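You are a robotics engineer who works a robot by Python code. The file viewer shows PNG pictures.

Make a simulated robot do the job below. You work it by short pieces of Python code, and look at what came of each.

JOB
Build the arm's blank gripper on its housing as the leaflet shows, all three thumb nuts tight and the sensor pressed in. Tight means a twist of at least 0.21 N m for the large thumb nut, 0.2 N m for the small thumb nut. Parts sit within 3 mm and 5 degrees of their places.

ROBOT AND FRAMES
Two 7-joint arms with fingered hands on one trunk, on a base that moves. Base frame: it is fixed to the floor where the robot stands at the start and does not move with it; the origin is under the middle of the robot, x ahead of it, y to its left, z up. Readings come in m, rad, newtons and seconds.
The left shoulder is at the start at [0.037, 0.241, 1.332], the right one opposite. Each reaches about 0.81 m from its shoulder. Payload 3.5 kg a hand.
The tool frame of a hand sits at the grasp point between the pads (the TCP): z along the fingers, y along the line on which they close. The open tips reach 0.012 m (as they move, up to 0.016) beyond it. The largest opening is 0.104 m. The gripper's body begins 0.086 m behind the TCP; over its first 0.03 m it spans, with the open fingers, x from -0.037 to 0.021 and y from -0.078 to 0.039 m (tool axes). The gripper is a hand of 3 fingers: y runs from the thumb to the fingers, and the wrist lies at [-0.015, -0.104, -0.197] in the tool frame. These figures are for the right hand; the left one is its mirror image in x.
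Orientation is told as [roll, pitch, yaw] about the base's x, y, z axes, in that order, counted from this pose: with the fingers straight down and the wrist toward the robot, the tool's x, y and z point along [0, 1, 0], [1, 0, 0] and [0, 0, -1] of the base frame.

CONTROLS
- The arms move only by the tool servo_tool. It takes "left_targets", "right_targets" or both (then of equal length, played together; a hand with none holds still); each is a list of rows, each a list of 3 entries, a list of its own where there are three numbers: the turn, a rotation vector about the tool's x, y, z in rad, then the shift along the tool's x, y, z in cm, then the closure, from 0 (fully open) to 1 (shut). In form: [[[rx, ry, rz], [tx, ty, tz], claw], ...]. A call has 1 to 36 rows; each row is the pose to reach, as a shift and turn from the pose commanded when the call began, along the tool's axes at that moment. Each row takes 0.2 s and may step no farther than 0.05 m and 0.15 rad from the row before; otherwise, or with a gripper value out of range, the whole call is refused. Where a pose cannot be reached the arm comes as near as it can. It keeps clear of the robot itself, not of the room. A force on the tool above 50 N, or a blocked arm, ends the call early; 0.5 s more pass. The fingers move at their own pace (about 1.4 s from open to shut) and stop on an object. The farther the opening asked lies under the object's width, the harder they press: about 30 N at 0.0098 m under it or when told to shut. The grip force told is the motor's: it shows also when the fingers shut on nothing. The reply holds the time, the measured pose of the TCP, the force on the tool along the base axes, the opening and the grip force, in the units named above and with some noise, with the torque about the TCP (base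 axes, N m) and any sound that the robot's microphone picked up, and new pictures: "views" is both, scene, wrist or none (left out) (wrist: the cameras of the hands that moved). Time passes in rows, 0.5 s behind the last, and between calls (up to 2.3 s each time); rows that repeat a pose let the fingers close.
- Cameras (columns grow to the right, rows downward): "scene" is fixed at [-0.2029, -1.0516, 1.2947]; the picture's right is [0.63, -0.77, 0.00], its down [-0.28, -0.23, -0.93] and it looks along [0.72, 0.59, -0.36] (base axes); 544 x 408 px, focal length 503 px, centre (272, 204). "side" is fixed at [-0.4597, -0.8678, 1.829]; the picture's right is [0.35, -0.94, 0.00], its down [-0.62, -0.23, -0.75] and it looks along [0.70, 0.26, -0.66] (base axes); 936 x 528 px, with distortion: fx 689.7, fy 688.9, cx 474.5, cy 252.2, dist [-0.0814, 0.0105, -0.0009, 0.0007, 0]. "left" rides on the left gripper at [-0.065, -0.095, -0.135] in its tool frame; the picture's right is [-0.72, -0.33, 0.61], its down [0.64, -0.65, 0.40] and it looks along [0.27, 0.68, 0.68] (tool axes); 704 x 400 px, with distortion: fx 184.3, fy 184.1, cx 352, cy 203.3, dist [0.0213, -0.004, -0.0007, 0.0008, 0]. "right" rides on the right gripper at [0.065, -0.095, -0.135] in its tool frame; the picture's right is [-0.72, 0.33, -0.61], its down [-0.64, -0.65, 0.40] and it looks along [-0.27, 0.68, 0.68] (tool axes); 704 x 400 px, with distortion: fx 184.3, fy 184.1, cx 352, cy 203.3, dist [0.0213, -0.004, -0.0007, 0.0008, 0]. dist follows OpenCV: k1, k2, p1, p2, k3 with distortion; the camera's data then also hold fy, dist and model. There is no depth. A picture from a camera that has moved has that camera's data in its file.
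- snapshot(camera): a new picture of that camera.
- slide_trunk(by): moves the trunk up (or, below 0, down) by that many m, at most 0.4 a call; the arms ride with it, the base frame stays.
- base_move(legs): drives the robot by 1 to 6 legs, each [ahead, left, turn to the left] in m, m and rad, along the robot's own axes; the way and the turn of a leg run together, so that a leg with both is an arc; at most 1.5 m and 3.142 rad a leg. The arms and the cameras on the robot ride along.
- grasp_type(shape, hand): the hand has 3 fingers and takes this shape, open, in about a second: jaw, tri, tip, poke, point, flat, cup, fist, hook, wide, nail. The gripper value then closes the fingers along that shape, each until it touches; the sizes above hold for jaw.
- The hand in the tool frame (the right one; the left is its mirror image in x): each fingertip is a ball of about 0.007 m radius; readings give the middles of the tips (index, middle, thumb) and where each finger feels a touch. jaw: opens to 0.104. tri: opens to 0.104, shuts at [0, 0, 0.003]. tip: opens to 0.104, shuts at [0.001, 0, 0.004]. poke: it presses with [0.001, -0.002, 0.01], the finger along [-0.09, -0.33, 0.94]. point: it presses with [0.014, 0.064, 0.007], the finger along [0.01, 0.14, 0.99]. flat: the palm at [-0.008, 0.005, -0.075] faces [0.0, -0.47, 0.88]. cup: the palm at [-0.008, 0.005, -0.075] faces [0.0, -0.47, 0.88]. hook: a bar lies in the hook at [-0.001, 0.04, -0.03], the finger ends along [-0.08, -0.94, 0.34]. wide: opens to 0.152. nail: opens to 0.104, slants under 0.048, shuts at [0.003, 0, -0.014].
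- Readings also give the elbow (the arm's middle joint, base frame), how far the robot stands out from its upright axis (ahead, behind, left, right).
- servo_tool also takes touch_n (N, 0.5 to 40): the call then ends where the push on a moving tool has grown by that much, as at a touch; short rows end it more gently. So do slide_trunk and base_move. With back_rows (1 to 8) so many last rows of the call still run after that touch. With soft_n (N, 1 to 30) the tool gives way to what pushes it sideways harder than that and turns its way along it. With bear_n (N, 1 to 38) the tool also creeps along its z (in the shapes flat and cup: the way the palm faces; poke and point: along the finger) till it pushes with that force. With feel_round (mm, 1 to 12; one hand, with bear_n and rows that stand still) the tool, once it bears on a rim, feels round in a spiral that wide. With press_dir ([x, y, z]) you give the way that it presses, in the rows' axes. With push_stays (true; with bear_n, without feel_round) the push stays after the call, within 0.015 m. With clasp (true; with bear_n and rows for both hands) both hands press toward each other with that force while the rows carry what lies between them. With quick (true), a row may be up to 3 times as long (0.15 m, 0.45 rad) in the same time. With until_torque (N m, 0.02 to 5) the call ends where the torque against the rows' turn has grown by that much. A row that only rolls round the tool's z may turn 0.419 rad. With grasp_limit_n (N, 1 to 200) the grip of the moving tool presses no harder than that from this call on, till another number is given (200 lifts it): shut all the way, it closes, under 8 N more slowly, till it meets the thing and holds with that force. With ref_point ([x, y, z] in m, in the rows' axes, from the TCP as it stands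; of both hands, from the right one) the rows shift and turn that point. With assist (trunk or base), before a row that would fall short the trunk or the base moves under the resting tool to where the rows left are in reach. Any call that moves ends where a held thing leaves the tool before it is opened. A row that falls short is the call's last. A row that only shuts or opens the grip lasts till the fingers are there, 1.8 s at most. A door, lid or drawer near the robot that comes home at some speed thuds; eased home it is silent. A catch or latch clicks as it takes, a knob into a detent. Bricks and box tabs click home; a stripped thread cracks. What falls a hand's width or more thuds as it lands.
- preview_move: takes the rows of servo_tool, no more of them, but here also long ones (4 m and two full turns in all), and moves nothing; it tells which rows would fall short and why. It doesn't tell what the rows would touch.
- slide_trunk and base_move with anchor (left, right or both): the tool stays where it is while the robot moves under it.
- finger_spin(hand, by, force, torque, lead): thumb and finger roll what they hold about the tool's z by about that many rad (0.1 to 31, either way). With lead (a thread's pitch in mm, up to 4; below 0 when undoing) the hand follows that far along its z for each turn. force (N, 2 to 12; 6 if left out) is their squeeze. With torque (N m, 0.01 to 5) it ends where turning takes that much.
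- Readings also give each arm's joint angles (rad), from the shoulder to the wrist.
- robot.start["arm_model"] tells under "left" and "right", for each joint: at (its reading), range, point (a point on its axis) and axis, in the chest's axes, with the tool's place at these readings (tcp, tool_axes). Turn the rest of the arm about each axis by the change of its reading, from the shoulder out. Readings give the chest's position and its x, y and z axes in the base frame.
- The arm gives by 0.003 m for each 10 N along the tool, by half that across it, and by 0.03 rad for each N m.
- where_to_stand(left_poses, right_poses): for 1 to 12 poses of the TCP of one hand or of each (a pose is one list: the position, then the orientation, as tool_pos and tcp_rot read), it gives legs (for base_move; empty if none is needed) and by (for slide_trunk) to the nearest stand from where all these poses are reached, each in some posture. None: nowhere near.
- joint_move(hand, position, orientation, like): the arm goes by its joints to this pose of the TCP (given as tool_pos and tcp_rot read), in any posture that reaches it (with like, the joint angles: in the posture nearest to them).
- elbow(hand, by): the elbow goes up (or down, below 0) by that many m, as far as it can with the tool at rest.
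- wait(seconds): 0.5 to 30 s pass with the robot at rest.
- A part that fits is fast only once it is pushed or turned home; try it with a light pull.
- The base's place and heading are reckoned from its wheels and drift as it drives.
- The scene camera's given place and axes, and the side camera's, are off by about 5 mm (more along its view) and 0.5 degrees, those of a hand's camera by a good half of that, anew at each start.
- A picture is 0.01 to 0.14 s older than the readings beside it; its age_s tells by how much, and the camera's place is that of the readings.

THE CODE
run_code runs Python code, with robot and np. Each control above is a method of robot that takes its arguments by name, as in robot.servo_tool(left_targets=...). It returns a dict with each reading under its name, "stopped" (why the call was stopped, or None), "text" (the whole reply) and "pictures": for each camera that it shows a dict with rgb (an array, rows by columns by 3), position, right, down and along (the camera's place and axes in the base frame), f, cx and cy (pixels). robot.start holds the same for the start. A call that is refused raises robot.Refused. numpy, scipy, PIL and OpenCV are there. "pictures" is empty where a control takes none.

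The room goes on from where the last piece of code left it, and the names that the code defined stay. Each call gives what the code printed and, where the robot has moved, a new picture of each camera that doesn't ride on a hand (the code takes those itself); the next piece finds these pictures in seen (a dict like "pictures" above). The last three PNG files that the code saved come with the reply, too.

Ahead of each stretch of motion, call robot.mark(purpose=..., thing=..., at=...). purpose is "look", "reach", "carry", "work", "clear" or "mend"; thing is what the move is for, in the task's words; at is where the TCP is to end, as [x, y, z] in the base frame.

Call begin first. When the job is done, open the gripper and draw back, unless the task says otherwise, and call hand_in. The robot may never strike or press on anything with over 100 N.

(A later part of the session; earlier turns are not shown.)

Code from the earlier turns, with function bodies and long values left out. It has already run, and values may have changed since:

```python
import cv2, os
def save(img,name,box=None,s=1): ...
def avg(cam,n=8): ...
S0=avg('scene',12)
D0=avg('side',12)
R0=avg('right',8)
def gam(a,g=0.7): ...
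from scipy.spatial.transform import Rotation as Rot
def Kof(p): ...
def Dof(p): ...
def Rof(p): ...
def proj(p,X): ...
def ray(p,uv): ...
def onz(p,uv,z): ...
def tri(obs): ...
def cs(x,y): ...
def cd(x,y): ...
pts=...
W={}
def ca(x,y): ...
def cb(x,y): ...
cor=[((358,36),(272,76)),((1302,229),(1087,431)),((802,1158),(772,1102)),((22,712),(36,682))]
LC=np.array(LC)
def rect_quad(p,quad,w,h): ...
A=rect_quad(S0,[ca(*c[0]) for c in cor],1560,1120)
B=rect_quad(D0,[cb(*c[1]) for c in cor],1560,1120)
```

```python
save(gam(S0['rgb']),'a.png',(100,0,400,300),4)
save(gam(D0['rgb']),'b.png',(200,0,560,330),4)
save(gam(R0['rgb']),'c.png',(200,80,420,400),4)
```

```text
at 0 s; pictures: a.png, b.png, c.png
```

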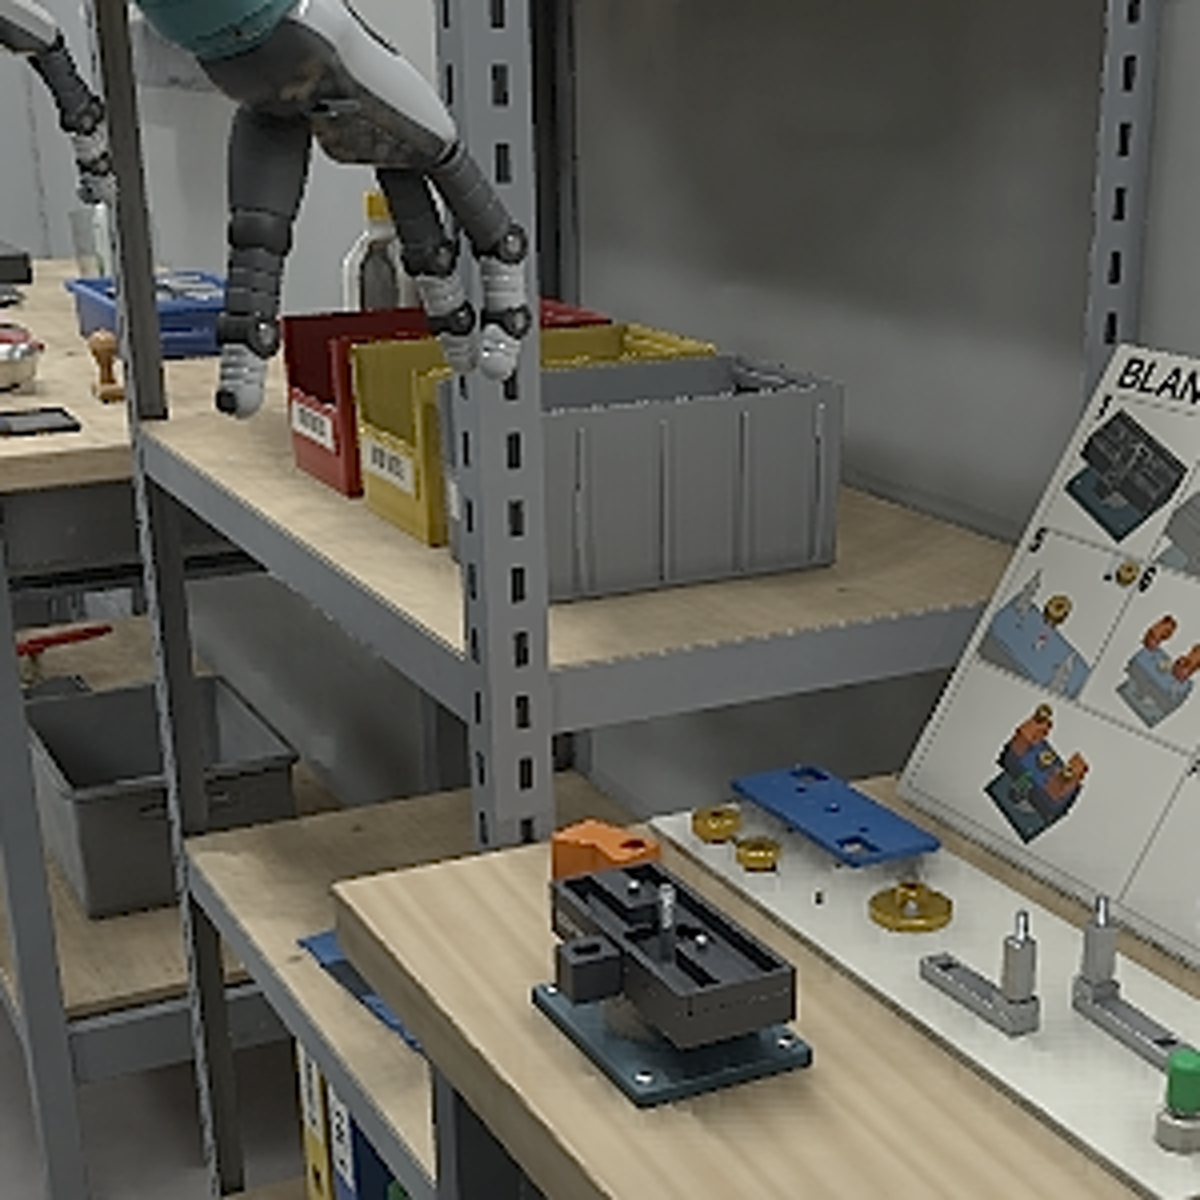

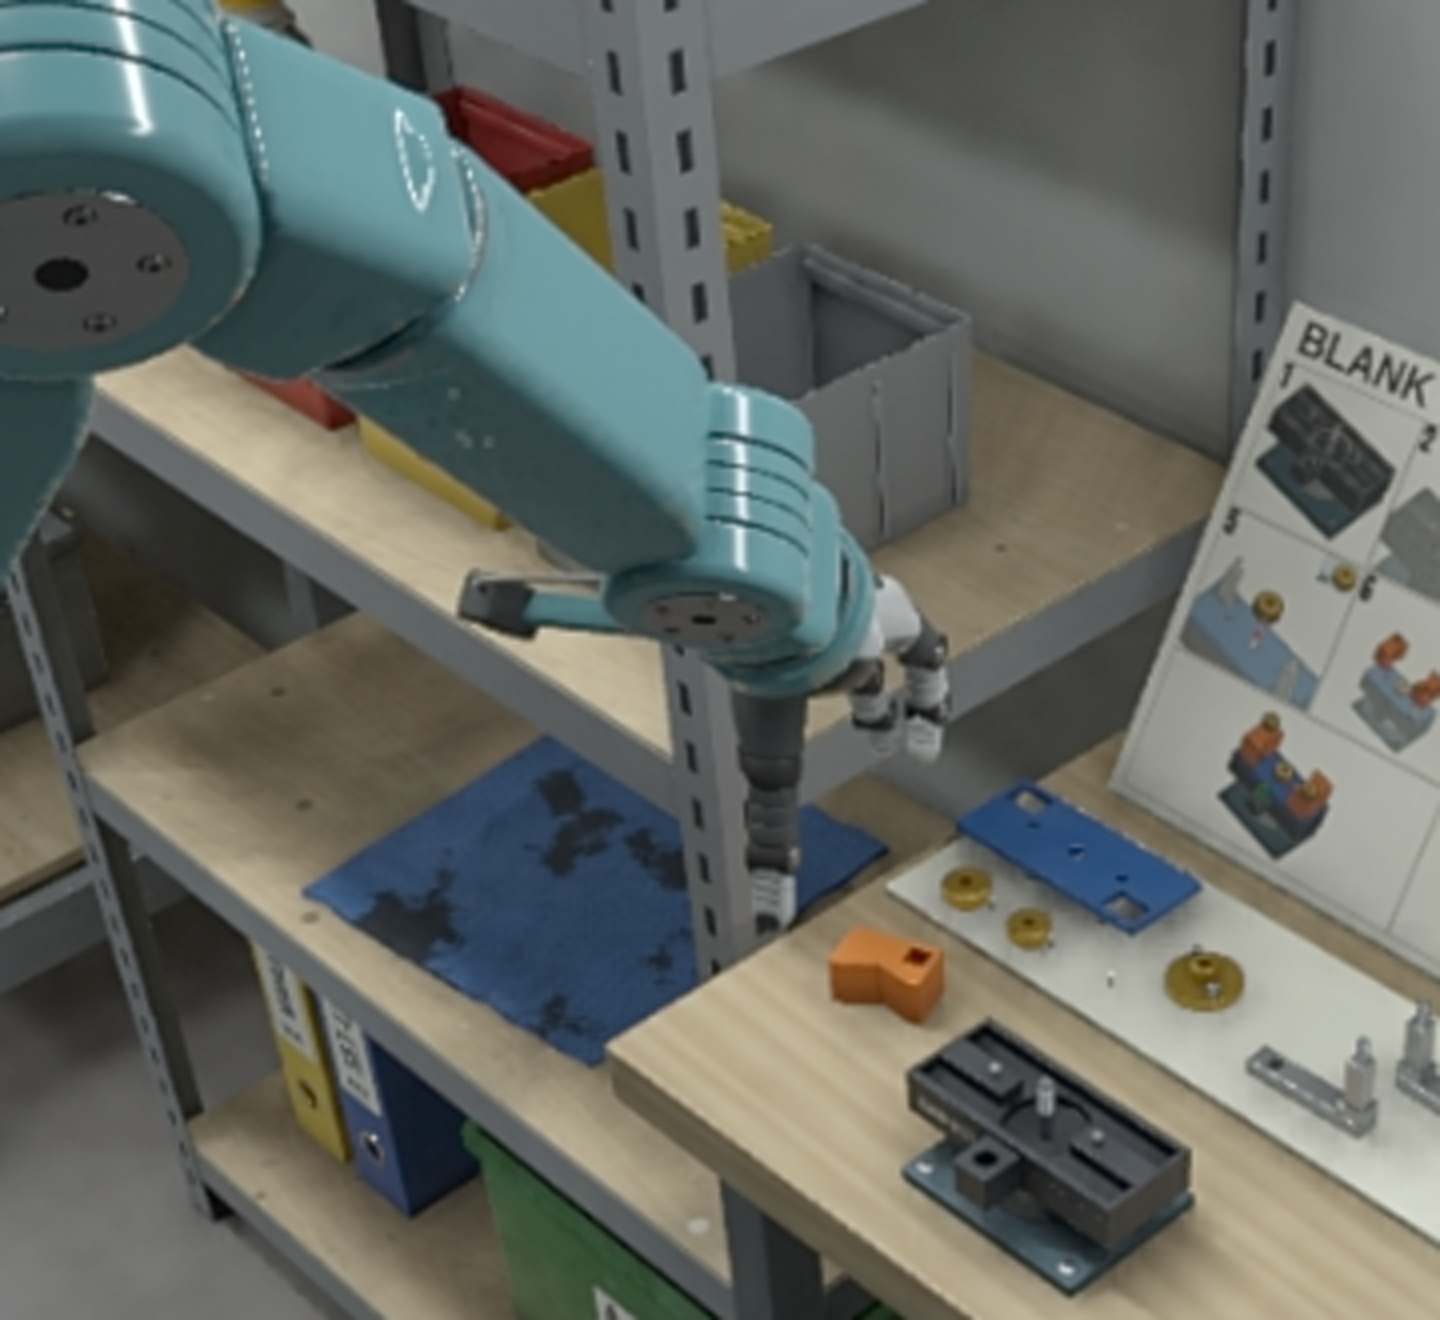

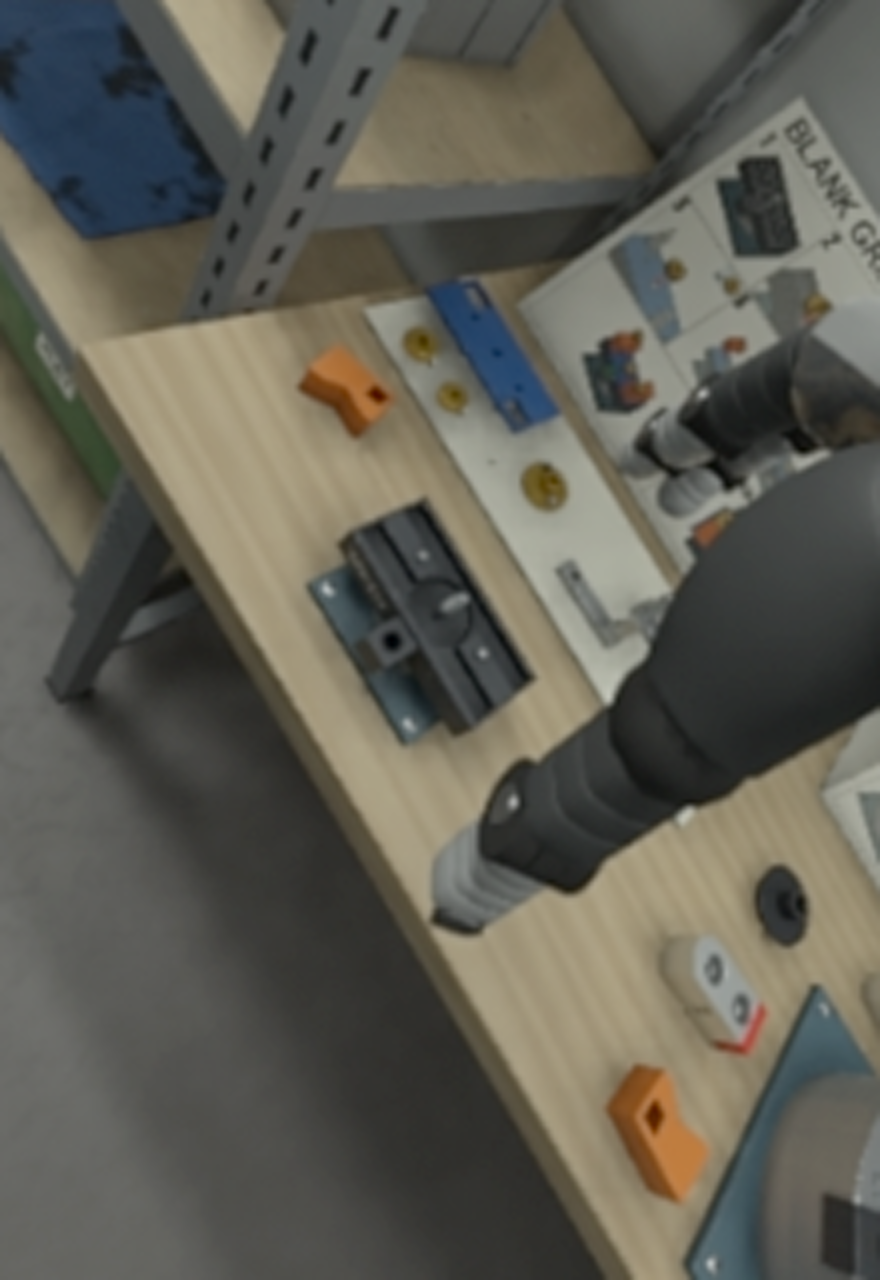

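```python
def c4(x0,y0,s=4):
    return lambda x,y: np.array([x0+(x+.5)/s-.5,y0+(y+.5)/s-.5])
fa,fb,fc=c4(100,0),c4(200,0),c4(200,80)
YB=np.radians(-23.2); nB=np.array([np.cos(YB),np.sin(YB),0]); uB=np.array([-np.sin(YB),np.cos(YB),0])
def nu(X): return np.array([X@nB,X@uB,X[2]])
for nm,obs in {'benchFL':[(S0,fa(333,885)),(D0,fb(608,1047)),(R0,fc(80,345))],
 'shelfBoardFrontAtPost':[(S0,fa(467,660)),(D0,fb(668,755)),(R0,fc(247,160))],
 'shelfBoardBack':[(D0,fb(1226,468)),(R0,fc(657,170))],
 'shelfFL':[(S0,fa(188,843)),(D0,fb(78,752))],
 'jaw2h':[(D0,np.array([578.5,392.5])),(R0,fc(656,1115)),(S0,np.array([349.,345.5]))],
 'jaw1h':[(S0,fa(634,845)),(D0,fb(918,956)),(R0,fc(378,394))],
 'stud':[(S0,fa(666,886)),(D0,fb(1045,1080)),(R0,fc(465,598))],
 }.items():
    X,e=tri(obs); print(nm,X,nu(X),e)
for k,v in W.items(): print(k,nu(v))
def pose(p,yaw): return list(map(float,p))+[0,0,float(yaw)]
ps=[pose([0.602,-0.536,0.885],YB),pose([0.44,-0.51,0.92],YB),pose([0.667,-0.44,0.885],YB),pose([0.524,-0.762,0.88],YB),pose([0.55,-0.69,0.88],YB),pose([0.626,-0.391,0.88],YB),pose([0.29,-0.83,0.88],YB),pose([0.44,-0.51,1.02],YB)]
r=robot.where_to_stand(right_poses=ps); print(r['text'])
```

```text
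benchFL [ 0.4734 -0.2427  0.8493] [ 0.5307 -0.0365  0.8493] [array([1. , 0.9]), array([-0.7, -2.8]), array([-1.3,  1.7])]
shelfBoardFrontAtPost [ 0.5834 -0.2397  0.9569] [0.6307 0.0095 0.9569] [array([-0.3, -0.2]), array([1.3, 0.4]), array([-0.8, -0.8])]
shelfBoardBack [ 0.9451 -0.4316  0.9732] [ 1.0387 -0.0244  0.9732] [array([0. , 0.2]), array([ 0.1, -0.1])]
shelfFL [0.9157 0.5081 0.5472] [0.6415 0.8277 0.5472] [array([ 0.1, -0.1]), array([-0.1,  0.1])]
jaw2h [ 0.2861 -0.783   0.8762] [ 0.5714 -0.607   0.8762] [array([ 0.1, -4.5]), array([-0.8,  1.9]), array([0.4, 3.7])]
jaw1h [ 0.5656 -0.385   0.8815] [ 0.6716 -0.131   0.8815] [array([0.7, 0.8]), array([-0.6, -2.9]), array([-0.9,  1.5])]
stud [ 0.4506 -0.504   0.9278] [ 0.6127 -0.2857  0.9278] [array([0.7, 0.8]), array([-0. , -2.6]), array([-1.2,  1.3])]
stud [ 0.6053 -0.2951  0.9337]
dowL [ 0.605  -0.2605  0.9206]
dowR [ 0.6032 -0.3315  0.9215]
sock [ 0.5651 -0.2941  0.9097]
screwFR [ 0.5685 -0.3438  0.8674]
screwFL [ 0.5679 -0.2456  0.8681]
hFR [ 0.5776 -0.3634  0.9133]
hBR [ 0.6315 -0.3652  0.9173]
hFL [ 0.5781 -0.2269  0.9141]
hBL [ 0.6301 -0.2304  0.9164]
trayFR [ 0.7077 -0.5281  0.8647]
trayFL [ 0.7081 -0.0695  0.8678]
nutL [ 0.782  -0.4936  0.883 ]
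nutA [ 0.7291 -0.1127  0.8834]
nutB [ 0.7275 -0.1625  0.8832]
cam [ 0.7646 -0.2559  0.8866]
sl1 [ 0.7375 -0.3844  0.928 ]
sl2 [ 0.7793 -0.3881  0.9287]
sl1h [ 0.7361 -0.3298  0.8798]
sl2h [ 0.775  -0.4424  0.8819]
sens [ 0.7347 -0.4997  0.9118]
covC [ 0.7868 -0.1414  0.8871]
covFR [ 0.7596 -0.209   0.8849]
covBR [ 0.8137 -0.2109  0.8864]
covFL [ 0.7602 -0.0725  0.885 ]
covBL [ 0.8168 -0.0732  0.8857]
jaw1h [ 0.6607 -0.146   0.8903]
peg [ 0.7337 -0.2174  0.8746]
legs: [[0.0, -0.15, 0.0]]
by: -0.3
at 0 s; pictures: scene, side
```

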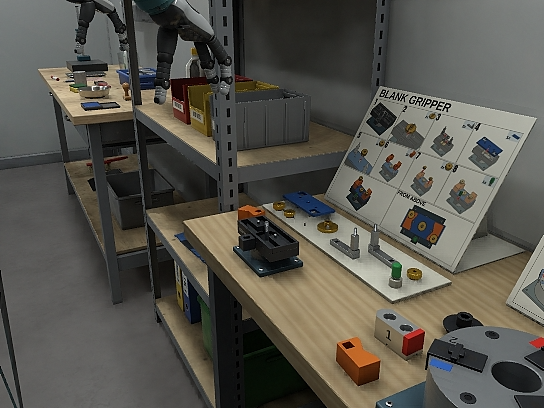

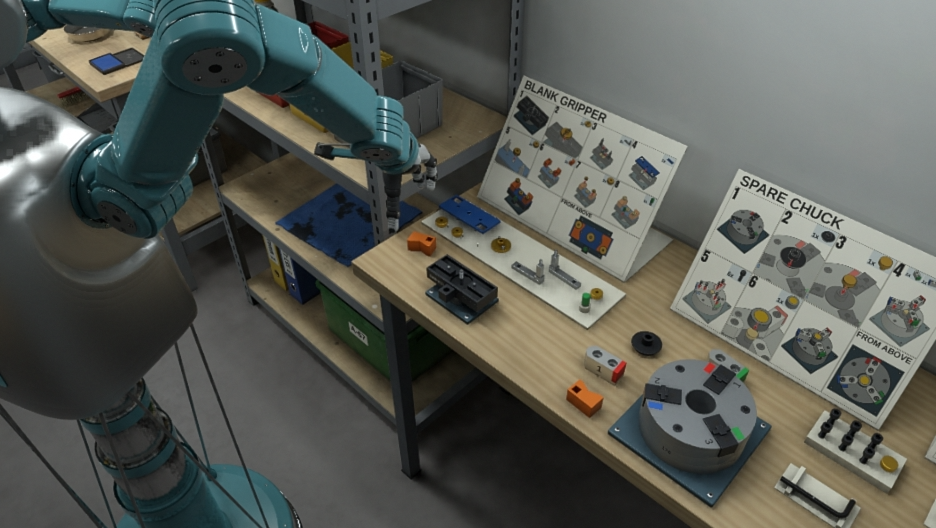

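```python
AM=robot.start['arm_model']
R00=np.array([[0,1,0],[1,0,0],[0,0,-1.]]).T   # columns: tool x,y,z in base
def Rtool(rpy): return Rot.from_euler('xyz',rpy).as_matrix()@R00
def fk(q,side='right',full=False):
    m=AM[side]; R=np.eye(3); t=np.zeros(3); P=[];Ax=[]
    for i in range(7):
        a=np.array(m['axis'][i]);a=a/np.linalg.norm(a); p=np.array(m['point'][i])
        P.append(R@p+t); Ax.append(R@a)
        Ri=Rot.from_rotvec(a*(q[i]-m['at'][i])).as_matrix()
        t=R@(p-Ri@p)+t; R=R@Ri
    T=np.array(m['tool_axes']).T
    if full: return R@np.array(m['tcp'])+t,R@T,np.array(P),np.array(Ax)
    return R@np.array(m['tcp'])+t,R@T
RNG=np.array(AM['right']['range'])
def ik(p,R,q0,side='right',it=150):
    q=np.array(q0,float); rg=np.array(AM[side]['range']); mid=rg.mean(1); hw=(rg[:,1]-rg[:,0])/2
    for k in range(it):
        x,Rx,P,Ax=fk(q,side,True)
        e=np.r_[p-x,0.3*Rot.from_matrix(R@Rx.T).as_rotvec()]
        J=np.r_[np.cross(Ax,x-P).T,0.3*Ax.T]
        Ji=J.T@np.linalg.inv(J@J.T+1e-4*np.eye(6))
        z=-0.05*((q-mid)/hw)**3
        dq=Ji@e+(np.eye(7)-Ji@J)@z
        dq*=min(1,0.2/ (np.abs(dq).max()+1e-9))
        q=np.clip(q+dq,rg[:,0],rg[:,1])
        if np.linalg.norm(e)<1e-4 and np.abs(dq).max()<3e-3: break
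    x,Rx,P,Ax=fk(q,side,True)
    return q,np.linalg.norm(np.r_[p-x,0.3*Rot.from_matrix(R@Rx.T).as_rotvec()]),P
def bw(n,u,z): return n*nB+u*uB+np.array([0,0,z])
def test(stand,dz,tg,verbose=True):
    n0,u0,h=stand; c=bw(n0,u0,1.333+dz); Rc=Rot.from_euler('z',h).as_matrix()@Rot.from_euler('y',0.048).as_matrix(); c=c+Rc@np.array([0.017,0,0])
    out=[]
    for nm,(n,u,z),yaws in tg:
        q=np.array(AM['right']['at']); s=''
        for y in yaws:
            q,e,P=ik(Rc.T@(bw(n,u,z)-c),Rc.T@Rtool([0,0,YB+np.radians(y)]),q)
            mg=np.minimum(q-RNG[:,0],RNG[:,1]-q)
            s+=f' {y}:'+(f'ok(m{mg.min():.2f}j{mg.argmin()+1},el{q[3]:.1f})' if e<1e-3 else f'X{e*1000:.0f}')
        print(nm.ljust(6),s)
tg=[('house',(0.605,-0.295,0.93),[0,45,90,120]),('houseN',(0.605,-0.295,0.93),[0,-45,-90]),('cam',(0.765,-0.256,0.885),[0,-34,30,90,146]),('sl2',(0.78,-0.39,0.9),[0,45,90]),('cover',(0.787,-0.141,0.885),[0]),('nutL',(0.782,-0.494,0.88),[0,45]),('nutA',(0.729,-0.113,0.88),[0,45]),('jaw1',(0.66,-0.13,0.88),[0,45,90]),('jaw2',(0.57,-0.63,0.88),[0,45,90]),('jaw2N',(0.57,-0.63,0.88),[0,-45,-90])]
for st,dz in [((0.17,-0.15,YB),-0.15),((0.2,-0.2,0),-0.15),((0.2,-0.25,YB+0.2),-0.2)]:
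    print(st,dz); test(st,dz,tg)
```

```text
(0.17, -0.15, np.float64(-0.40491638646268446)) -0.15
house   0:ok(m0.00j2,el2.2) 45:ok(m0.07j2,el2.1) 90:X1 120:X25
houseN  0:ok(m0.00j2,el2.2) -45:X90 -90:X156
cam     0:X174 -34:X242 30:X146 90:X244 146:X364
sl2     0:X43 45:X96 90:X229
cover   0:X321
nutL    0:X119 45:X102
nutA    0:X316 45:X263
jaw1    0:X264 45:X195 90:X221
jaw2    0:ok(m0.58j4,el1.9) 45:ok(m0.51j2,el1.6) 90:ok(m0.09j1,el1.1)
jaw2N   0:ok(m0.58j4,el1.9) -45:ok(m0.44j4,el2.1) -90:ok(m0.00j6,el1.9)
(0.2, -0.2, 0) -0.15
house   0:X59 45:X28 90:ok(m0.15j2,el2.3) 120:ok(m0.25j2,el2.1)
houseN  0:X59 -45:X7 -90:X74
cam     0:ok(m0.08j1,el2.0) -34:X27 30:ok(m0.14j1,el1.9) 90:ok(m0.07j2,el1.5) 146:X107
sl2     0:ok(m0.39j1,el2.0) 45:ok(m0.23j2,el1.8) 90:ok(m0.24j1,el1.4)
cover   0:X111
nutL    0:ok(m0.58j4,el1.9) 45:ok(m0.88j4,el1.6)
nutA    0:X140 45:X54
jaw1    0:X125 45:X24 90:X52
jaw2    0:ok(m0.23j4,el2.3) 45:ok(m0.36j2,el2.0) 90:ok(m0.54j2,el1.7)
jaw2N   0:ok(m0.23j4,el2.3) -45:ok(m0.05j4,el2.5) -90:ok(m0.16j4,el2.4)
(0.2, -0.25, np.float64(-0.20491638646268445)) -0.2
house   0:X20 45:ok(m0.16j4,el2.4) 90:ok(m0.16j1,el2.1) 120:ok(m0.00j1,el1.8)
houseN  0:X20 -45:X105 -90:X118
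cam     0:X105 -34:X187 30:X48 90:X106 146:X251
sl2     0:ok(m0.06j2,el1.8) 45:ok(m0.14j1,el1.7) 90:X40
cover   0:X276
nutL    0:ok(m0.27j2,el1.8) 45:ok(m0.11j1,el1.6)
nutA    0:X293 45:X217
jaw1    0:X260 45:X170 90:X164
jaw2    0:ok(m0.07j4,el2.4) 45:ok(m0.30j2,el2.1) 90:ok(m0.50j2,el1.8)
jaw2N   0:ok(m0.07j4,el2.4) -45:X15 -90:X13
at 0 s; pictures: none, as the robot has not moved
```

```python
print(AM['left']['at'],AM['right']['at'])
rng=np.random.default_rng(0)
def chest(stand,dz):
    n0,u0,h=stand; c=bw(n0,u0,1.333+dz); Rc=Rot.from_euler('z',h).as_matrix()@Rot.from_euler('y',0.048).as_matrix(); return c+Rc@np.array([0.017,0,0]),Rc
c,Rc=chest((0.17,-0.15,YB),-0.15)
for k in range(25):
    q,e,P=ik(Rc.T@(bw(0.765,-0.256,0.9)-c),Rc.T@Rtool([0,0,YB]),rng.uniform(RNG[:,0],RNG[:,1]))
    if e<1e-3: print(q,nu(Rc@P[3]+c))
```

```text
[1.81567, 0.23789, -1.54497, 1.7647, -2.01463, 1.57446, -1.62124] [0.18431, 2.559, -0.84264, 2.24502, 0.30613, 0.15062, 1.85808]
[ 1.519   0.4232 -1.6987  1.4265 -2.2494  1.0982 -1.9226] [ 0.4919 -0.4884  1.149 ]
[ 1.5195  0.4231 -1.6995  1.4265 -2.249   1.0978 -1.9223] [ 0.4919 -0.4884  1.1491]
[ 1.6446  0.3966 -1.8949  1.4264 -2.1546  0.9954 -1.8359] [ 0.4958 -0.4819  1.1795]
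[ 0.9195  0.1966 -0.7093  1.4262  0.2958 -1.4784  0.6518] [ 0.4502 -0.431   1.0051]
[ 1.3666  0.4246 -1.4644  1.4262  0.7743 -1.2089  1.1092] [ 0.4853 -0.4887  1.1126]
[ 1.6301  0.4009 -1.8719  1.4264 -2.1656  1.008  -1.8459] [ 0.4955 -0.483   1.1759]
[ 1.5198  0.4231 -1.6999  1.4265 -2.2488  1.0976 -1.9221] [ 0.4919 -0.4884  1.1491]
[ 1.1093  0.3476 -1.0553  1.4262  0.5407 -1.3743  0.8874] [ 0.4689 -0.4697  1.0511]
at 0 s; pictures: none, as the robot has not moved
```

```python
qB1=np.array([1.52,0.42,-1.7,1.43,-2.25,1.1,-1.92]); qB2=np.array([1.3666,0.4246,-1.4644,1.4262,0.7743,-1.2089,1.1092])
def test(stand,dz,tg,q0):
    c,Rc=chest(stand,dz)
    for nm,(n,u,z),yaws in tg:
        q=q0.copy(); s=''
        for y in yaws:
            q,e,P=ik(Rc.T@(bw(n,u,z)-c),Rc.T@Rtool([0,0,YB+np.radians(y)]),q)
            mg=np.minimum(q-RNG[:,0],RNG[:,1]-q)
            s+=f' {y}:'+(f'ok(m{mg.min():.2f}j{mg.argmin()+1},el{q[3]:.1f},j6 {q[5]:.1f})' if e<1e-3 else f'X{e*1000:.0f}')
        print(nm.ljust(6),s)
for st,dz in [((0.17,-0.12,YB),-0.15),((0.15,-0.15,0),-0.15)]:
  for q0 in (qB1,qB2):
    print(st,dz,q0); test(st,dz,tg,q0)
```

```text
(0.17, -0.12, np.float64(-0.40491638646268446)) -0.15 [ 1.52  0.42 -1.7   1.43 -2.25  1.1  -1.92]
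house   0:ok(m0.26j4,el2.2,j6 1.4) 45:ok(m0.25j7,el2.1,j6 0.8) 90:X290 120:X450
houseN  0:ok(m0.26j4,el2.2,j6 1.4) -45:ok(m0.29j6,el2.1,j6 1.7) -90:ok(m0.19j6,el1.7,j6 1.8)
cam     0:ok(m0.60j5,el1.4,j6 1.0) -34:ok(m0.63j6,el1.3,j6 1.4) 30:ok(m0.32j7,el1.4,j6 0.7) 90:X492 146:X721
sl2     0:ok(m0.74j7,el1.4,j6 0.9) 45:X226 90:X575
cover   0:ok(m0.51j2,el1.1,j6 1.0)
nutL    0:ok(m0.41j7,el1.2,j6 0.7) 45:X418
nutA    0:ok(m0.53j2,el1.3,j6 1.2) 45:ok(m0.25j7,el1.3,j6 0.7)
jaw1    0:ok(m0.50j5,el1.7,j6 1.3) 45:ok(m0.63j7,el1.7,j6 0.7) 90:X285
jaw2    0:ok(m0.21j7,el1.8,j6 0.5) 45:X362 90:X692
jaw2N   0:ok(m0.21j7,el1.8,j6 0.5) -45:ok(m0.44j5,el2.0,j6 1.1) -90:ok(m0.28j6,el1.8,j6 1.7)
(0.17, -0.12, np.float64(-0.40491638646268446)) -0.15 [ 1.3666  0.4246 -1.4644  1.4262  0.7743 -1.2089  1.1092]
house   0:ok(m0.26j4,el2.2,j6 -1.5) 45:ok(m0.42j4,el2.1,j6 -1.0) 90:ok(m0.77j4,el1.7,j6 -1.2) 120:ok(m0.47j6,el1.5,j6 -1.5)
houseN  0:ok(m0.26j4,el2.2,j6 -1.5) -45:ok(m0.00j6,el2.1,j6 -2.0) -90:ok(m0.03j6,el1.7,j6 -2.0)
cam     0:ok(m0.83j6,el1.4,j6 -1.2) -34:ok(m0.45j6,el1.3,j6 -1.6) 30:ok(m0.96j2,el1.4,j6 -0.9) 90:ok(m0.30j4,el0.3,j6 -1.5) 146:X70
sl2     0:ok(m0.97j6,el1.4,j6 -1.0) 45:ok(m0.96j6,el1.1,j6 -1.1) 90:X23
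cover   0:ok(m0.52j2,el1.1,j6 -1.2)
nutL    0:ok(m1.11j6,el1.2,j6 -0.9) 45:ok(m0.65j4,el0.7,j6 -1.2)
nutA    0:ok(m0.55j2,el1.3,j6 -1.3) 45:ok(m0.68j2,el1.3,j6 -0.9)
jaw1    0:ok(m0.52j6,el1.7,j6 -1.5) 45:ok(m0.83j4,el1.7,j6 -1.0) 90:ok(m0.75j2,el1.3,j6 -1.1)
jaw2    0:ok(m0.68j4,el1.8,j6 -0.5) 45:ok(m0.66j5,el1.4,j6 -0.9) 90:ok(m0.35j6,el1.0,j6 -1.7)
jaw2N   0:ok(m0.68j4,el1.8,j6 -0.5) -45:ok(m0.51j4,el2.0,j6 -1.1) -90:ok(m0.25j6,el1.8,j6 -1.8)
(0.15, -0.15, 0) -0.15 [ 1.52  0.42 -1.7   1.43 -2.25  1.1  -1.92]
house   0:X3 45:ok(m0.13j4,el2.4,j6 0.8) 90:X246 120:X380
houseN  0:X3 -45:ok(m0.07j6,el2.4,j6 1.9) -90:ok(m0.07j6,el2.0,j6 1.9)
cam     0:ok(m0.50j5,el1.8,j6 1.2) -34:ok(m0.45j6,el1.7,j6 1.6) 30:ok(m0.59j7,el1.7,j6 0.8) 90:X390 146:X733
sl2     0:ok(m0.61j5,el1.8,j6 1.0) 45:X147 90:X565
cover   0:ok(m0.55j5,el1.5,j6 1.2)
nutL    0:ok(m0.65j7,el1.6,j6 0.7) 45:X278
nutA    0:ok(m0.49j5,el1.7,j6 1.3) 45:ok(m0.62j7,el1.7,j6 0.8)
jaw1    0:ok(m0.44j5,el2.0,j6 1.5) 45:ok(m0.52j4,el2.0,j6 0.9) 90:X195
jaw2    0:ok(m0.37j2,el2.0,j6 0.1) 45:ok(m0.43j5,el1.6,j6 -0.8) 90:ok(m0.03j5,el1.3,j6 -1.2)
jaw2N   0:ok(m0.37j2,el2.0,j6 0.1) -45:ok(m0.30j4,el2.2,j6 0.9) -90:ok(m0.42j4,el2.1,j6 1.2)
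(0.15, -0.15, 0) -0.15 [ 1.3666  0.4246 -1.4644  1.4262  0.7743 -1.2089  1.1092]
house   0:X3 45:ok(m0.13j4,el2.4,j6 -0.8) 90:ok(m0.45j4,el2.1,j6 -0.9) 120:ok(m0.67j4,el1.8,j6 -1.3)
houseN  0:X3 -45:X2 -90:X44
cam     0:ok(m0.70j4,el1.8,j6 -1.3) -34:ok(m0.31j6,el1.7,j6 -1.7) 30:ok(m0.77j4,el1.7,j6 -0.9) 90:ok(m0.77j6,el1.2,j6 -1.2) 146:X9
sl2     0:ok(m0.73j4,el1.8,j6 -1.0) 45:ok(m1.00j4,el1.5,j6 -0.8) 90:ok(m0.56j6,el1.0,j6 -1.4)
cover   0:ok(m0.68j6,el1.5,j6 -1.3)
nutL    0:ok(m0.88j4,el1.6,j6 -0.7) 45:ok(m0.96j5,el1.3,j6 -0.9)
nutA    0:ok(m0.54j6,el1.7,j6 -1.5) 45:ok(m0.84j4,el1.7,j6 -1.0)
jaw1    0:ok(m0.39j6,el2.0,j6 -1.6) 45:ok(m0.52j4,el2.0,j6 -1.0) 90:ok(m0.82j4,el1.7,j6 -1.0)
jaw2    0:ok(m0.37j2,el2.0,j6 -0.1) 45:ok(m0.49j2,el1.6,j6 0.7) 90:ok(m0.65j2,el1.3,j6 1.2)
jaw2N   0:ok(m0.37j2,el2.0,j6 -0.1) -45:ok(m0.30j4,el2.2,j6 -0.9) -90:ok(m0.42j4,el2.1,j6 -1.4)
at 0 s; pictures: none, as the robot has not moved
```

```python
need=[((0.605,-0.295,0.92),[-10,0,45,90]),((0.605,-0.295,1.02),[0,45,90]),((0.765,-0.256,0.885),[0,45,90,120]),((0.78,-0.39,0.9),[0,90]),((0.787,-0.141,0.885),[0]),((0.782,-0.494,0.88),[0,45]),((0.729,-0.113,0.88),[0,45]),((0.66,-0.13,0.88),[0,90]),((0.57,-0.63,0.88),[-20,0,90])]
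def score(stand,dz):
    c,Rc=chest(stand,dz); ms=[]
    for (n,u,z),yaws in need:
        q=qB2.copy()
        for y in yaws:
            q,e,P=ik(Rc.T@(bw(n,u,z)-c),Rc.T@Rtool([0,0,YB+np.radians(y)]),q,it=40)
            mg=np.minimum(q-RNG[:,0],RNG[:,1]-q); mg[3]=min(mg[3],q[3]-0.4)
            ms.append(mg.min() if e<2e-3 else -e*10)
    return np.array(ms)
res=[]
for dz in (0,-0.1):
  for h in (0,-0.2,-0.4):
    for n0 in (0.17,0.21,0.25):
      for u0 in (-0.08,-0.16):
        s=score((n0,u0,h),dz); res.append((np.sort(s)[:3].mean(),s.min(),s.argmin(),dz,h,n0,u0))
for r_ in sorted(res,reverse=True)[:12]: print(np.round(r_,2))
```

```text
[ 0.05 -0.12 10.   -0.1  -0.2   0.17 -0.16]
[ 0.05 -0.19 10.   -0.1  -0.4   0.21 -0.16]
[ 0.03 -0.06  4.   -0.1  -0.4   0.25 -0.16]
[ 0.03 -0.15 10.    0.   -0.4   0.25 -0.16]
[-0.05 -0.24  4.   -0.1  -0.2   0.21 -0.16]
[-0.05 -0.17 10.   -0.1  -0.4   0.21 -0.08]
[-0.09 -0.18 12.    0.   -0.4   0.25 -0.08]
[-0.11 -0.37  4.   -0.1  -0.4   0.25 -0.08]
[-0.12 -0.42  4.   -0.1   0.    0.17 -0.16]
[-0.17 -0.51  4.   -0.1  -0.2   0.21 -0.08]
[-0.21 -0.41 10.    0.   -0.2   0.17 -0.16]
[-0.23 -0.58  4.   -0.1   0.    0.17 -0.08]
at 0 s; pictures: none, as the robot has not moved
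```

```python
need=[((0.605,-0.295,0.92),[0,45,90]),((0.605,-0.295,0.99),[0,45,90]),((0.765,-0.256,0.885),[0,45,90,110]),((0.78,-0.39,0.9),[0]),((0.787,-0.141,0.885),[0]),((0.782,-0.494,0.88),[0]),((0.729,-0.113,0.88),[20]),((0.66,-0.13,0.88),[0,90]),((0.57,-0.63,0.88),[0,90])]
res=[]
for dz in (-0.1,-0.17):
  for h in (-0.1,-0.25,-0.4):
    for n0 in (0.15,0.18,0.21):
      for u0 in (-0.12,-0.18):
        s=score((n0,u0,h),dz); res.append((np.sort(s)[:3].mean(),s.min(),s.argmin(),dz,h,n0,u0))
for r_ in sorted(res,reverse=True)[:12]: print(np.round(r_,2))
```

```text
[ 0.16  0.13  3.   -0.17 -0.25  0.18 -0.18]
[ 0.14  0.09  9.   -0.17 -0.4   0.21 -0.18]
[ 0.13  0.1   3.   -0.17 -0.1   0.15 -0.18]
[ 0.12  0.09  3.   -0.17 -0.4   0.21 -0.12]
[ 0.12  0.06  3.   -0.17 -0.25  0.18 -0.12]
[ 0.11 -0.07  9.   -0.1  -0.4   0.21 -0.18]
[ 0.11 -0.16  9.   -0.17 -0.25  0.15 -0.18]
[ 0.11  0.03  9.   -0.1  -0.1   0.15 -0.18]
[ 0.1   0.04  3.   -0.17 -0.1   0.15 -0.12]
[ 0.09 -0.2   9.   -0.17 -0.4   0.18 -0.18]
[ 0.09  0.05  3.   -0.1  -0.1   0.15 -0.12]
[ 0.09  0.03  3.   -0.1  -0.25  0.21 -0.18]
at 0 s; pictures: none, as the robot has not moved
```

```python
ST={'last':robot.start}
def upd(r):
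    ST['last']=r; return r
def cur(side='right'):
    r=ST['last']; return np.array(r[side+'_tool_pos'],float),Rtool(r[side+'_tcp_rot'])
def brief(r,side='right'):
    p=np.array(r[side+'_tool_pos']); e=np.array(r[side+'_tcp_rot'])
    print(f"t={r['t']:.1f} stop={r['stopped']} nu={nu(p)} rpy={np.degrees(e[:2]).round(2)} yawB={np.degrees(e[2]-YB):.2f} F={r[side+'_force']} M={r[side+'_moment']} gap={r[side+'_finger_gap']} gf={r[side+'_gripper_force']} q={r[side+'_joint angles']}")
    for l in r['text'].split('\n'):
        k=l.split(':')[0]
        if not (k.startswith('left_') or k.startswith('right_') or k in ('t','trunk travel left (down, up)','robot x, y, heading','stands out','chest position','chest axes')) or 'touch' in k: print('   ',l)
def Ry(deg): return Rtool([0,0,YB+np.radians(deg)])
def rows_abs(poses,p0,R0_):
    return [[Rot.from_matrix(R0_.T@R).as_rotvec().tolist(),(100*R0_.T@(p-p0)).tolist(),float(np.clip(c,0,1))] for p,R,c in poses]
def path(wps,p0,R0_,c0,step=0.03,rstep=0.11,ease=True,blend=0.02):
    # wps: list of (p,R,claw); rounded polyline, eased
    from scipy.spatial.transform import Slerp
    P=[p0]+[np.array(w[0],float) for w in wps]; Rs=[R0_]+[w[1] for w in wps]; C=[c0]+[w[2] for w in wps]
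    L=[max(np.linalg.norm(P[i+1]-P[i])/step,Rot.from_matrix(Rs[i].T@Rs[i+1]).magnitude()/rstep,1e-3) for i in range(len(wps))]
    s=np.r_[0,np.cumsum(L)]; T=s[-1]
    N=int(np.ceil(T+(1.0 if ease and T>1.5 else 0)))
    if ease and N>2:
        w=np.ones(N); w[0]=w[-1]=0.5; ss=np.cumsum(w)/w.sum()*T
    else: ss=np.arange(1,N+1)/N*T
    sl=Slerp(s,Rot.from_matrix(Rs)); P=np.array(P)
    def at(x): return np.array([np.interp(x,s,P[:,k]) for k in range(3)])
    out=[]
    for x in ss:
        x=min(x,T); h=min(blend/step,x,T-x)
        p=np.mean([at(x+d) for d in np.linspace(-h,h,7)],0)
        out.append((p,sl(x).as_matrix(),np.interp(x,s,C)))
    return out
for i in range(5):
    p=robot.snapshot(camera='right')['pictures']['right']; print(p['position'],p['along'])
pl,Rl=cur('left')
rowsL=rows_abs(path([(np.array([0.32,0.25,1.2]),Rtool([0,0,-0.75]),0)],pl,Rl,0,step=0.04),pl,Rl)
print(len(rowsL)); print(robot.preview_move(left_targets=rowsL)['text'])
# joint-line of right arm at the new stand
stand=(0.18,-0.18,-0.25); c,Rc=chest(stand,0)
qT,e,P_=ik(Rc.T@(bw(0.63,-0.31,1.2)-c),Rc.T@Ry(20),qB2); print(qT,e)
for a in np.linspace(0,1,9):
    x,R_,P_,_=fk((1-a)*np.array(AM['right']['at'])+a*qT,full=True); print(nu(Rc@x+c),nu(Rc@P_[3]+c))
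print(bw(0.18,-0.18,0))
```

```text
[ 0.2187 -0.4074  1.3112] [ 0.6838 -0.2683 -0.6785]
[ 0.2187 -0.4074  1.3112] [ 0.6838 -0.2683 -0.6785]
[ 0.2187 -0.4074  1.3112] [ 0.6838 -0.2683 -0.6785]
[ 0.2187 -0.4074  1.3112] [ 0.6838 -0.2683 -0.6785]
[ 0.2187 -0.4074  1.3112] [ 0.6838 -0.2683 -0.6785]
9
every row is in reach
left fingertips at the last pose, as now bent (base frame): [[0.358, 0.206, 1.197], [0.37, 0.218, 1.196], [0.276, 0.29, 1.198]]
[ 1.5769  1.0204 -1.2648  2.2783  1.1698 -1.4663  1.0448] 1.6863555241624574e-05
[ 0.5625 -0.5986  1.1748] [ 0.2685 -0.5957  1.5717]
[ 0.5949 -0.6035  1.1714] [ 0.2453 -0.6431  1.527 ]
[ 0.6221 -0.5962  1.1626] [ 0.2387 -0.679   1.4735]
[ 0.6457 -0.5713  1.1514] [ 0.2504 -0.7021  1.4185]
[ 0.6645 -0.5278  1.1436] [ 0.2793 -0.7114  1.3694]
[ 0.6747 -0.4704  1.1445] [ 0.3218 -0.7072  1.3326]
[ 0.6723 -0.4082  1.1557] [ 0.3724 -0.6901  1.313 ]
[ 0.6564 -0.3517  1.1753] [ 0.4242 -0.6617  1.313 ]
[ 0.63 -0.31  1.2 ] [ 0.4702 -0.6238  1.3322]
[ 0.0945 -0.2364  0.    ]
at 0 s; pictures: scene, side
```

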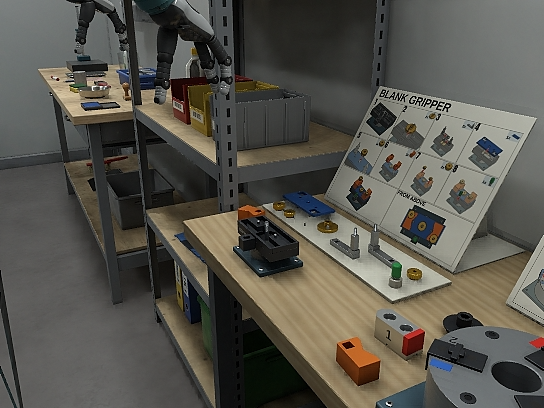

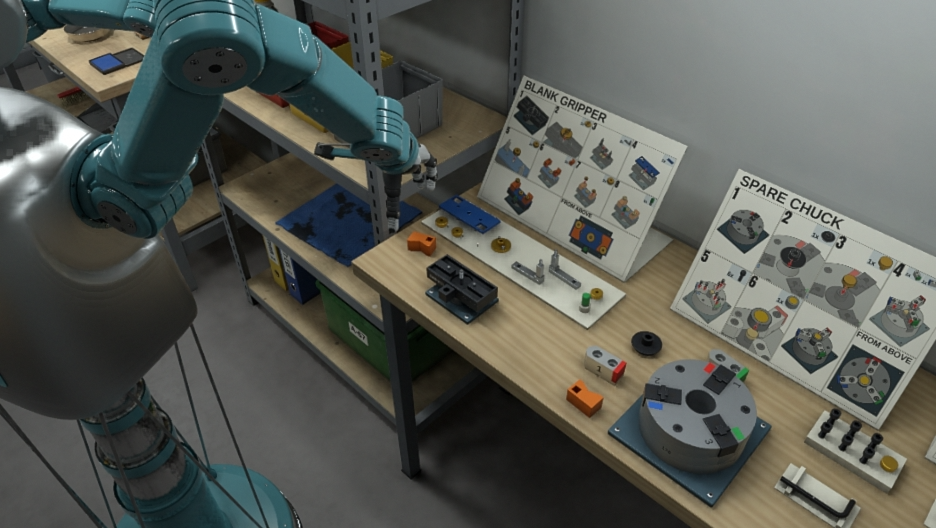

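```python
robot.mark(purpose='clear',thing='left hand, away from the shelf and the parts',at=[0.32,0.25,1.2])
r=upd(robot.servo_tool(left_targets=rowsL)); brief(r,'left')
robot.mark(purpose='reach',thing='crank disc of the blank gripper',at=[0.28,-0.77,1.17])
r=upd(robot.base_move(legs=[[0.12,-0.228,-0.25]])); print(r['text'])
```

```text
t=2.5 stop=None nu=[0.1963 0.3555 1.2001] rpy=[-0.06 -0.11] yawB=-19.71 F=[0.3, 0.9, 0.2] M=[-0.05, 0.01, -0.03] gap=0.1037 gf=0.1 q=[1.716, 1.538, -1.37, 2.482, -1.477, 1.115, -2.902]
    left joints allow a turn about the tool's z of: [0.0, 0.0]
t: 4.7
left_tool_pos: [0.4606, -0.0731, 1.2004]
left_tcp_rot: [0.0, 0.0, -0.993]
left_force: [-0.3, -0.2, -0.7]
left_moment: [0.04, -0.01, 0.0]
left_finger_gap: 0.1037
left_gripper_force: 0.0
left_shape: jaw
left_fingertips: [[-0.0054, 0.0583, 0.003], [0.0108, 0.0597, 0.0037], [-0.0001, -0.0589, 0.0018]]
left_joint angles: [1.716, 1.536, -1.37, 2.484, -1.48, 1.115, -2.899]
left_elbow: [0.2971, 0.2692, 1.3424]
right_tool_pos: [0.2808, -0.7729, 1.1747]
right_tcp_rot: [0.002, -0.001, -0.244]
right_force: [0.6, -0.1, -0.3]
right_moment: [0.0, 0.02, 0.01]
right_finger_gap: 0.1035
right_gripper_force: 0.1
right_shape: jaw
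right_fingertips: [[0.0062, 0.0583, 0.0031], [-0.0109, 0.0598, 0.0034], [0.0004, -0.0578, 0.0025]]
right_joint angles: [0.185, 2.559, -0.843, 2.244, 0.305, 0.15, 1.859]
right_elbow: [0.0065, -0.6535, 1.5726]
trunk travel left (down, up): [-0.427, 0.327]
robot x, y, heading: [0.0875, -0.2375, -0.24]
stands out: [0.39, 0.24, 0.605, 0.535]
chest position: [0.1062, -0.2416, 1.3333]
chest axes: [[0.9691, -0.2416, -0.0488], [0.242, 0.9703, 0.0007], [0.0472, -0.0124, 0.9988]]
at 5 s; pictures: scene, side
```

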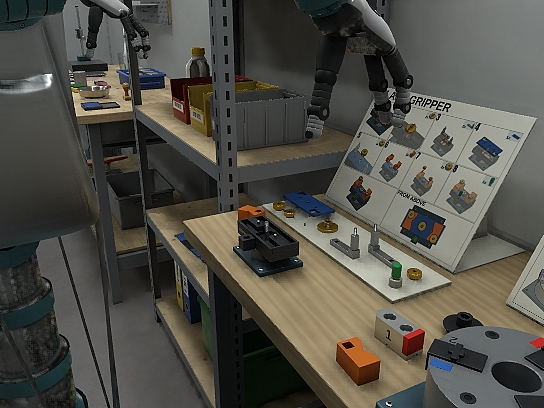

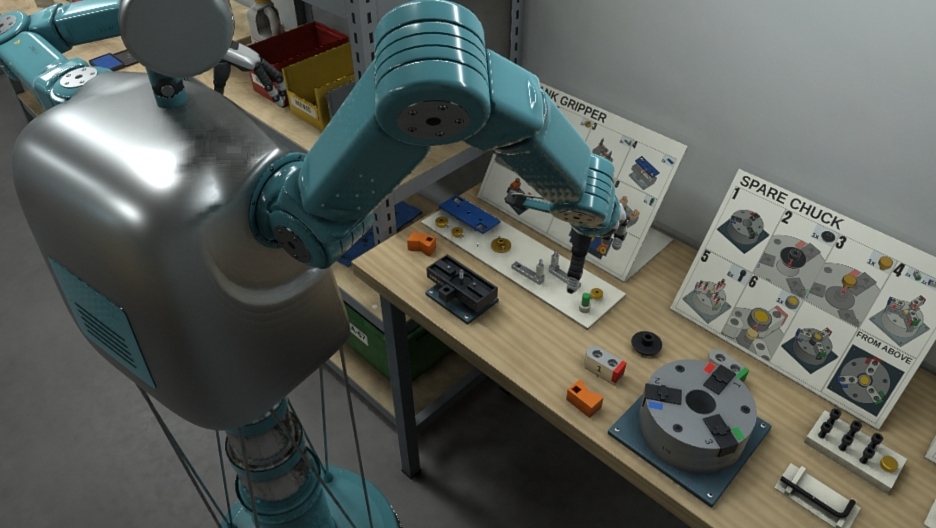

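```python
V={}
def view(name,n=6,cam='right'):
    q=avg(cam,n); r=ST['last']; q['tcp']=np.array(r['right_tool_pos']); q['rpy']=np.array(r['right_tcp_rot']); q['tips']=np.array(r['right_fingertips']); q['gap']=r['right_finger_gap']; q['cam']=cam
    V[name]=q
    return q
def camtool(q):
    R=Rtool(q['rpy']); return R.T@(q['position']-q['tcp']),Rof(q)@R
v=view('v0'); print(camtool(v))
tgt=bw(0.63,-0.31,1.19)
robot.mark(purpose='reach',thing='crank disc of the blank gripper',at=tgt.tolist())
r=upd(robot.joint_move(hand='right',position=tgt.tolist(),orientation=[0,0,float(YB+np.radians(25))],like=qT.tolist())); brief(r)
v=view('v1'); print(camtool(v))
save(gam(V['v0']['rgb']),'a.png',s=2); save(gam(V['v1']['rgb']),'b.png',s=2)
```

```text
(array([ 0.0652, -0.0931, -0.1362]), array([[-0.7192,  0.3274, -0.6128],
       [-0.6408, -0.6535,  0.4029],
       [-0.2686,  0.6824,  0.6799]]))
t=7.8 stop=None nu=[ 0.6294 -0.3117  1.19  ] rpy=[ 0.06 -0.06] yawB=25.03 F=[1.1, -0.1, -0.3] M=[0.0, 0.02, 0.02] gap=0.1037 gf=0.0 q=[1.475, 1.035, -1.196, 2.267, 1.157, -1.421, 0.93]
(array([ 0.0661, -0.0932, -0.1347]), array([[-0.7188,  0.3266, -0.6137],
       [-0.6412, -0.6525,  0.4038],
       [-0.2686,  0.6838,  0.6784]]))
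at 8 s; pictures: scene, side, a.png, b.png
```

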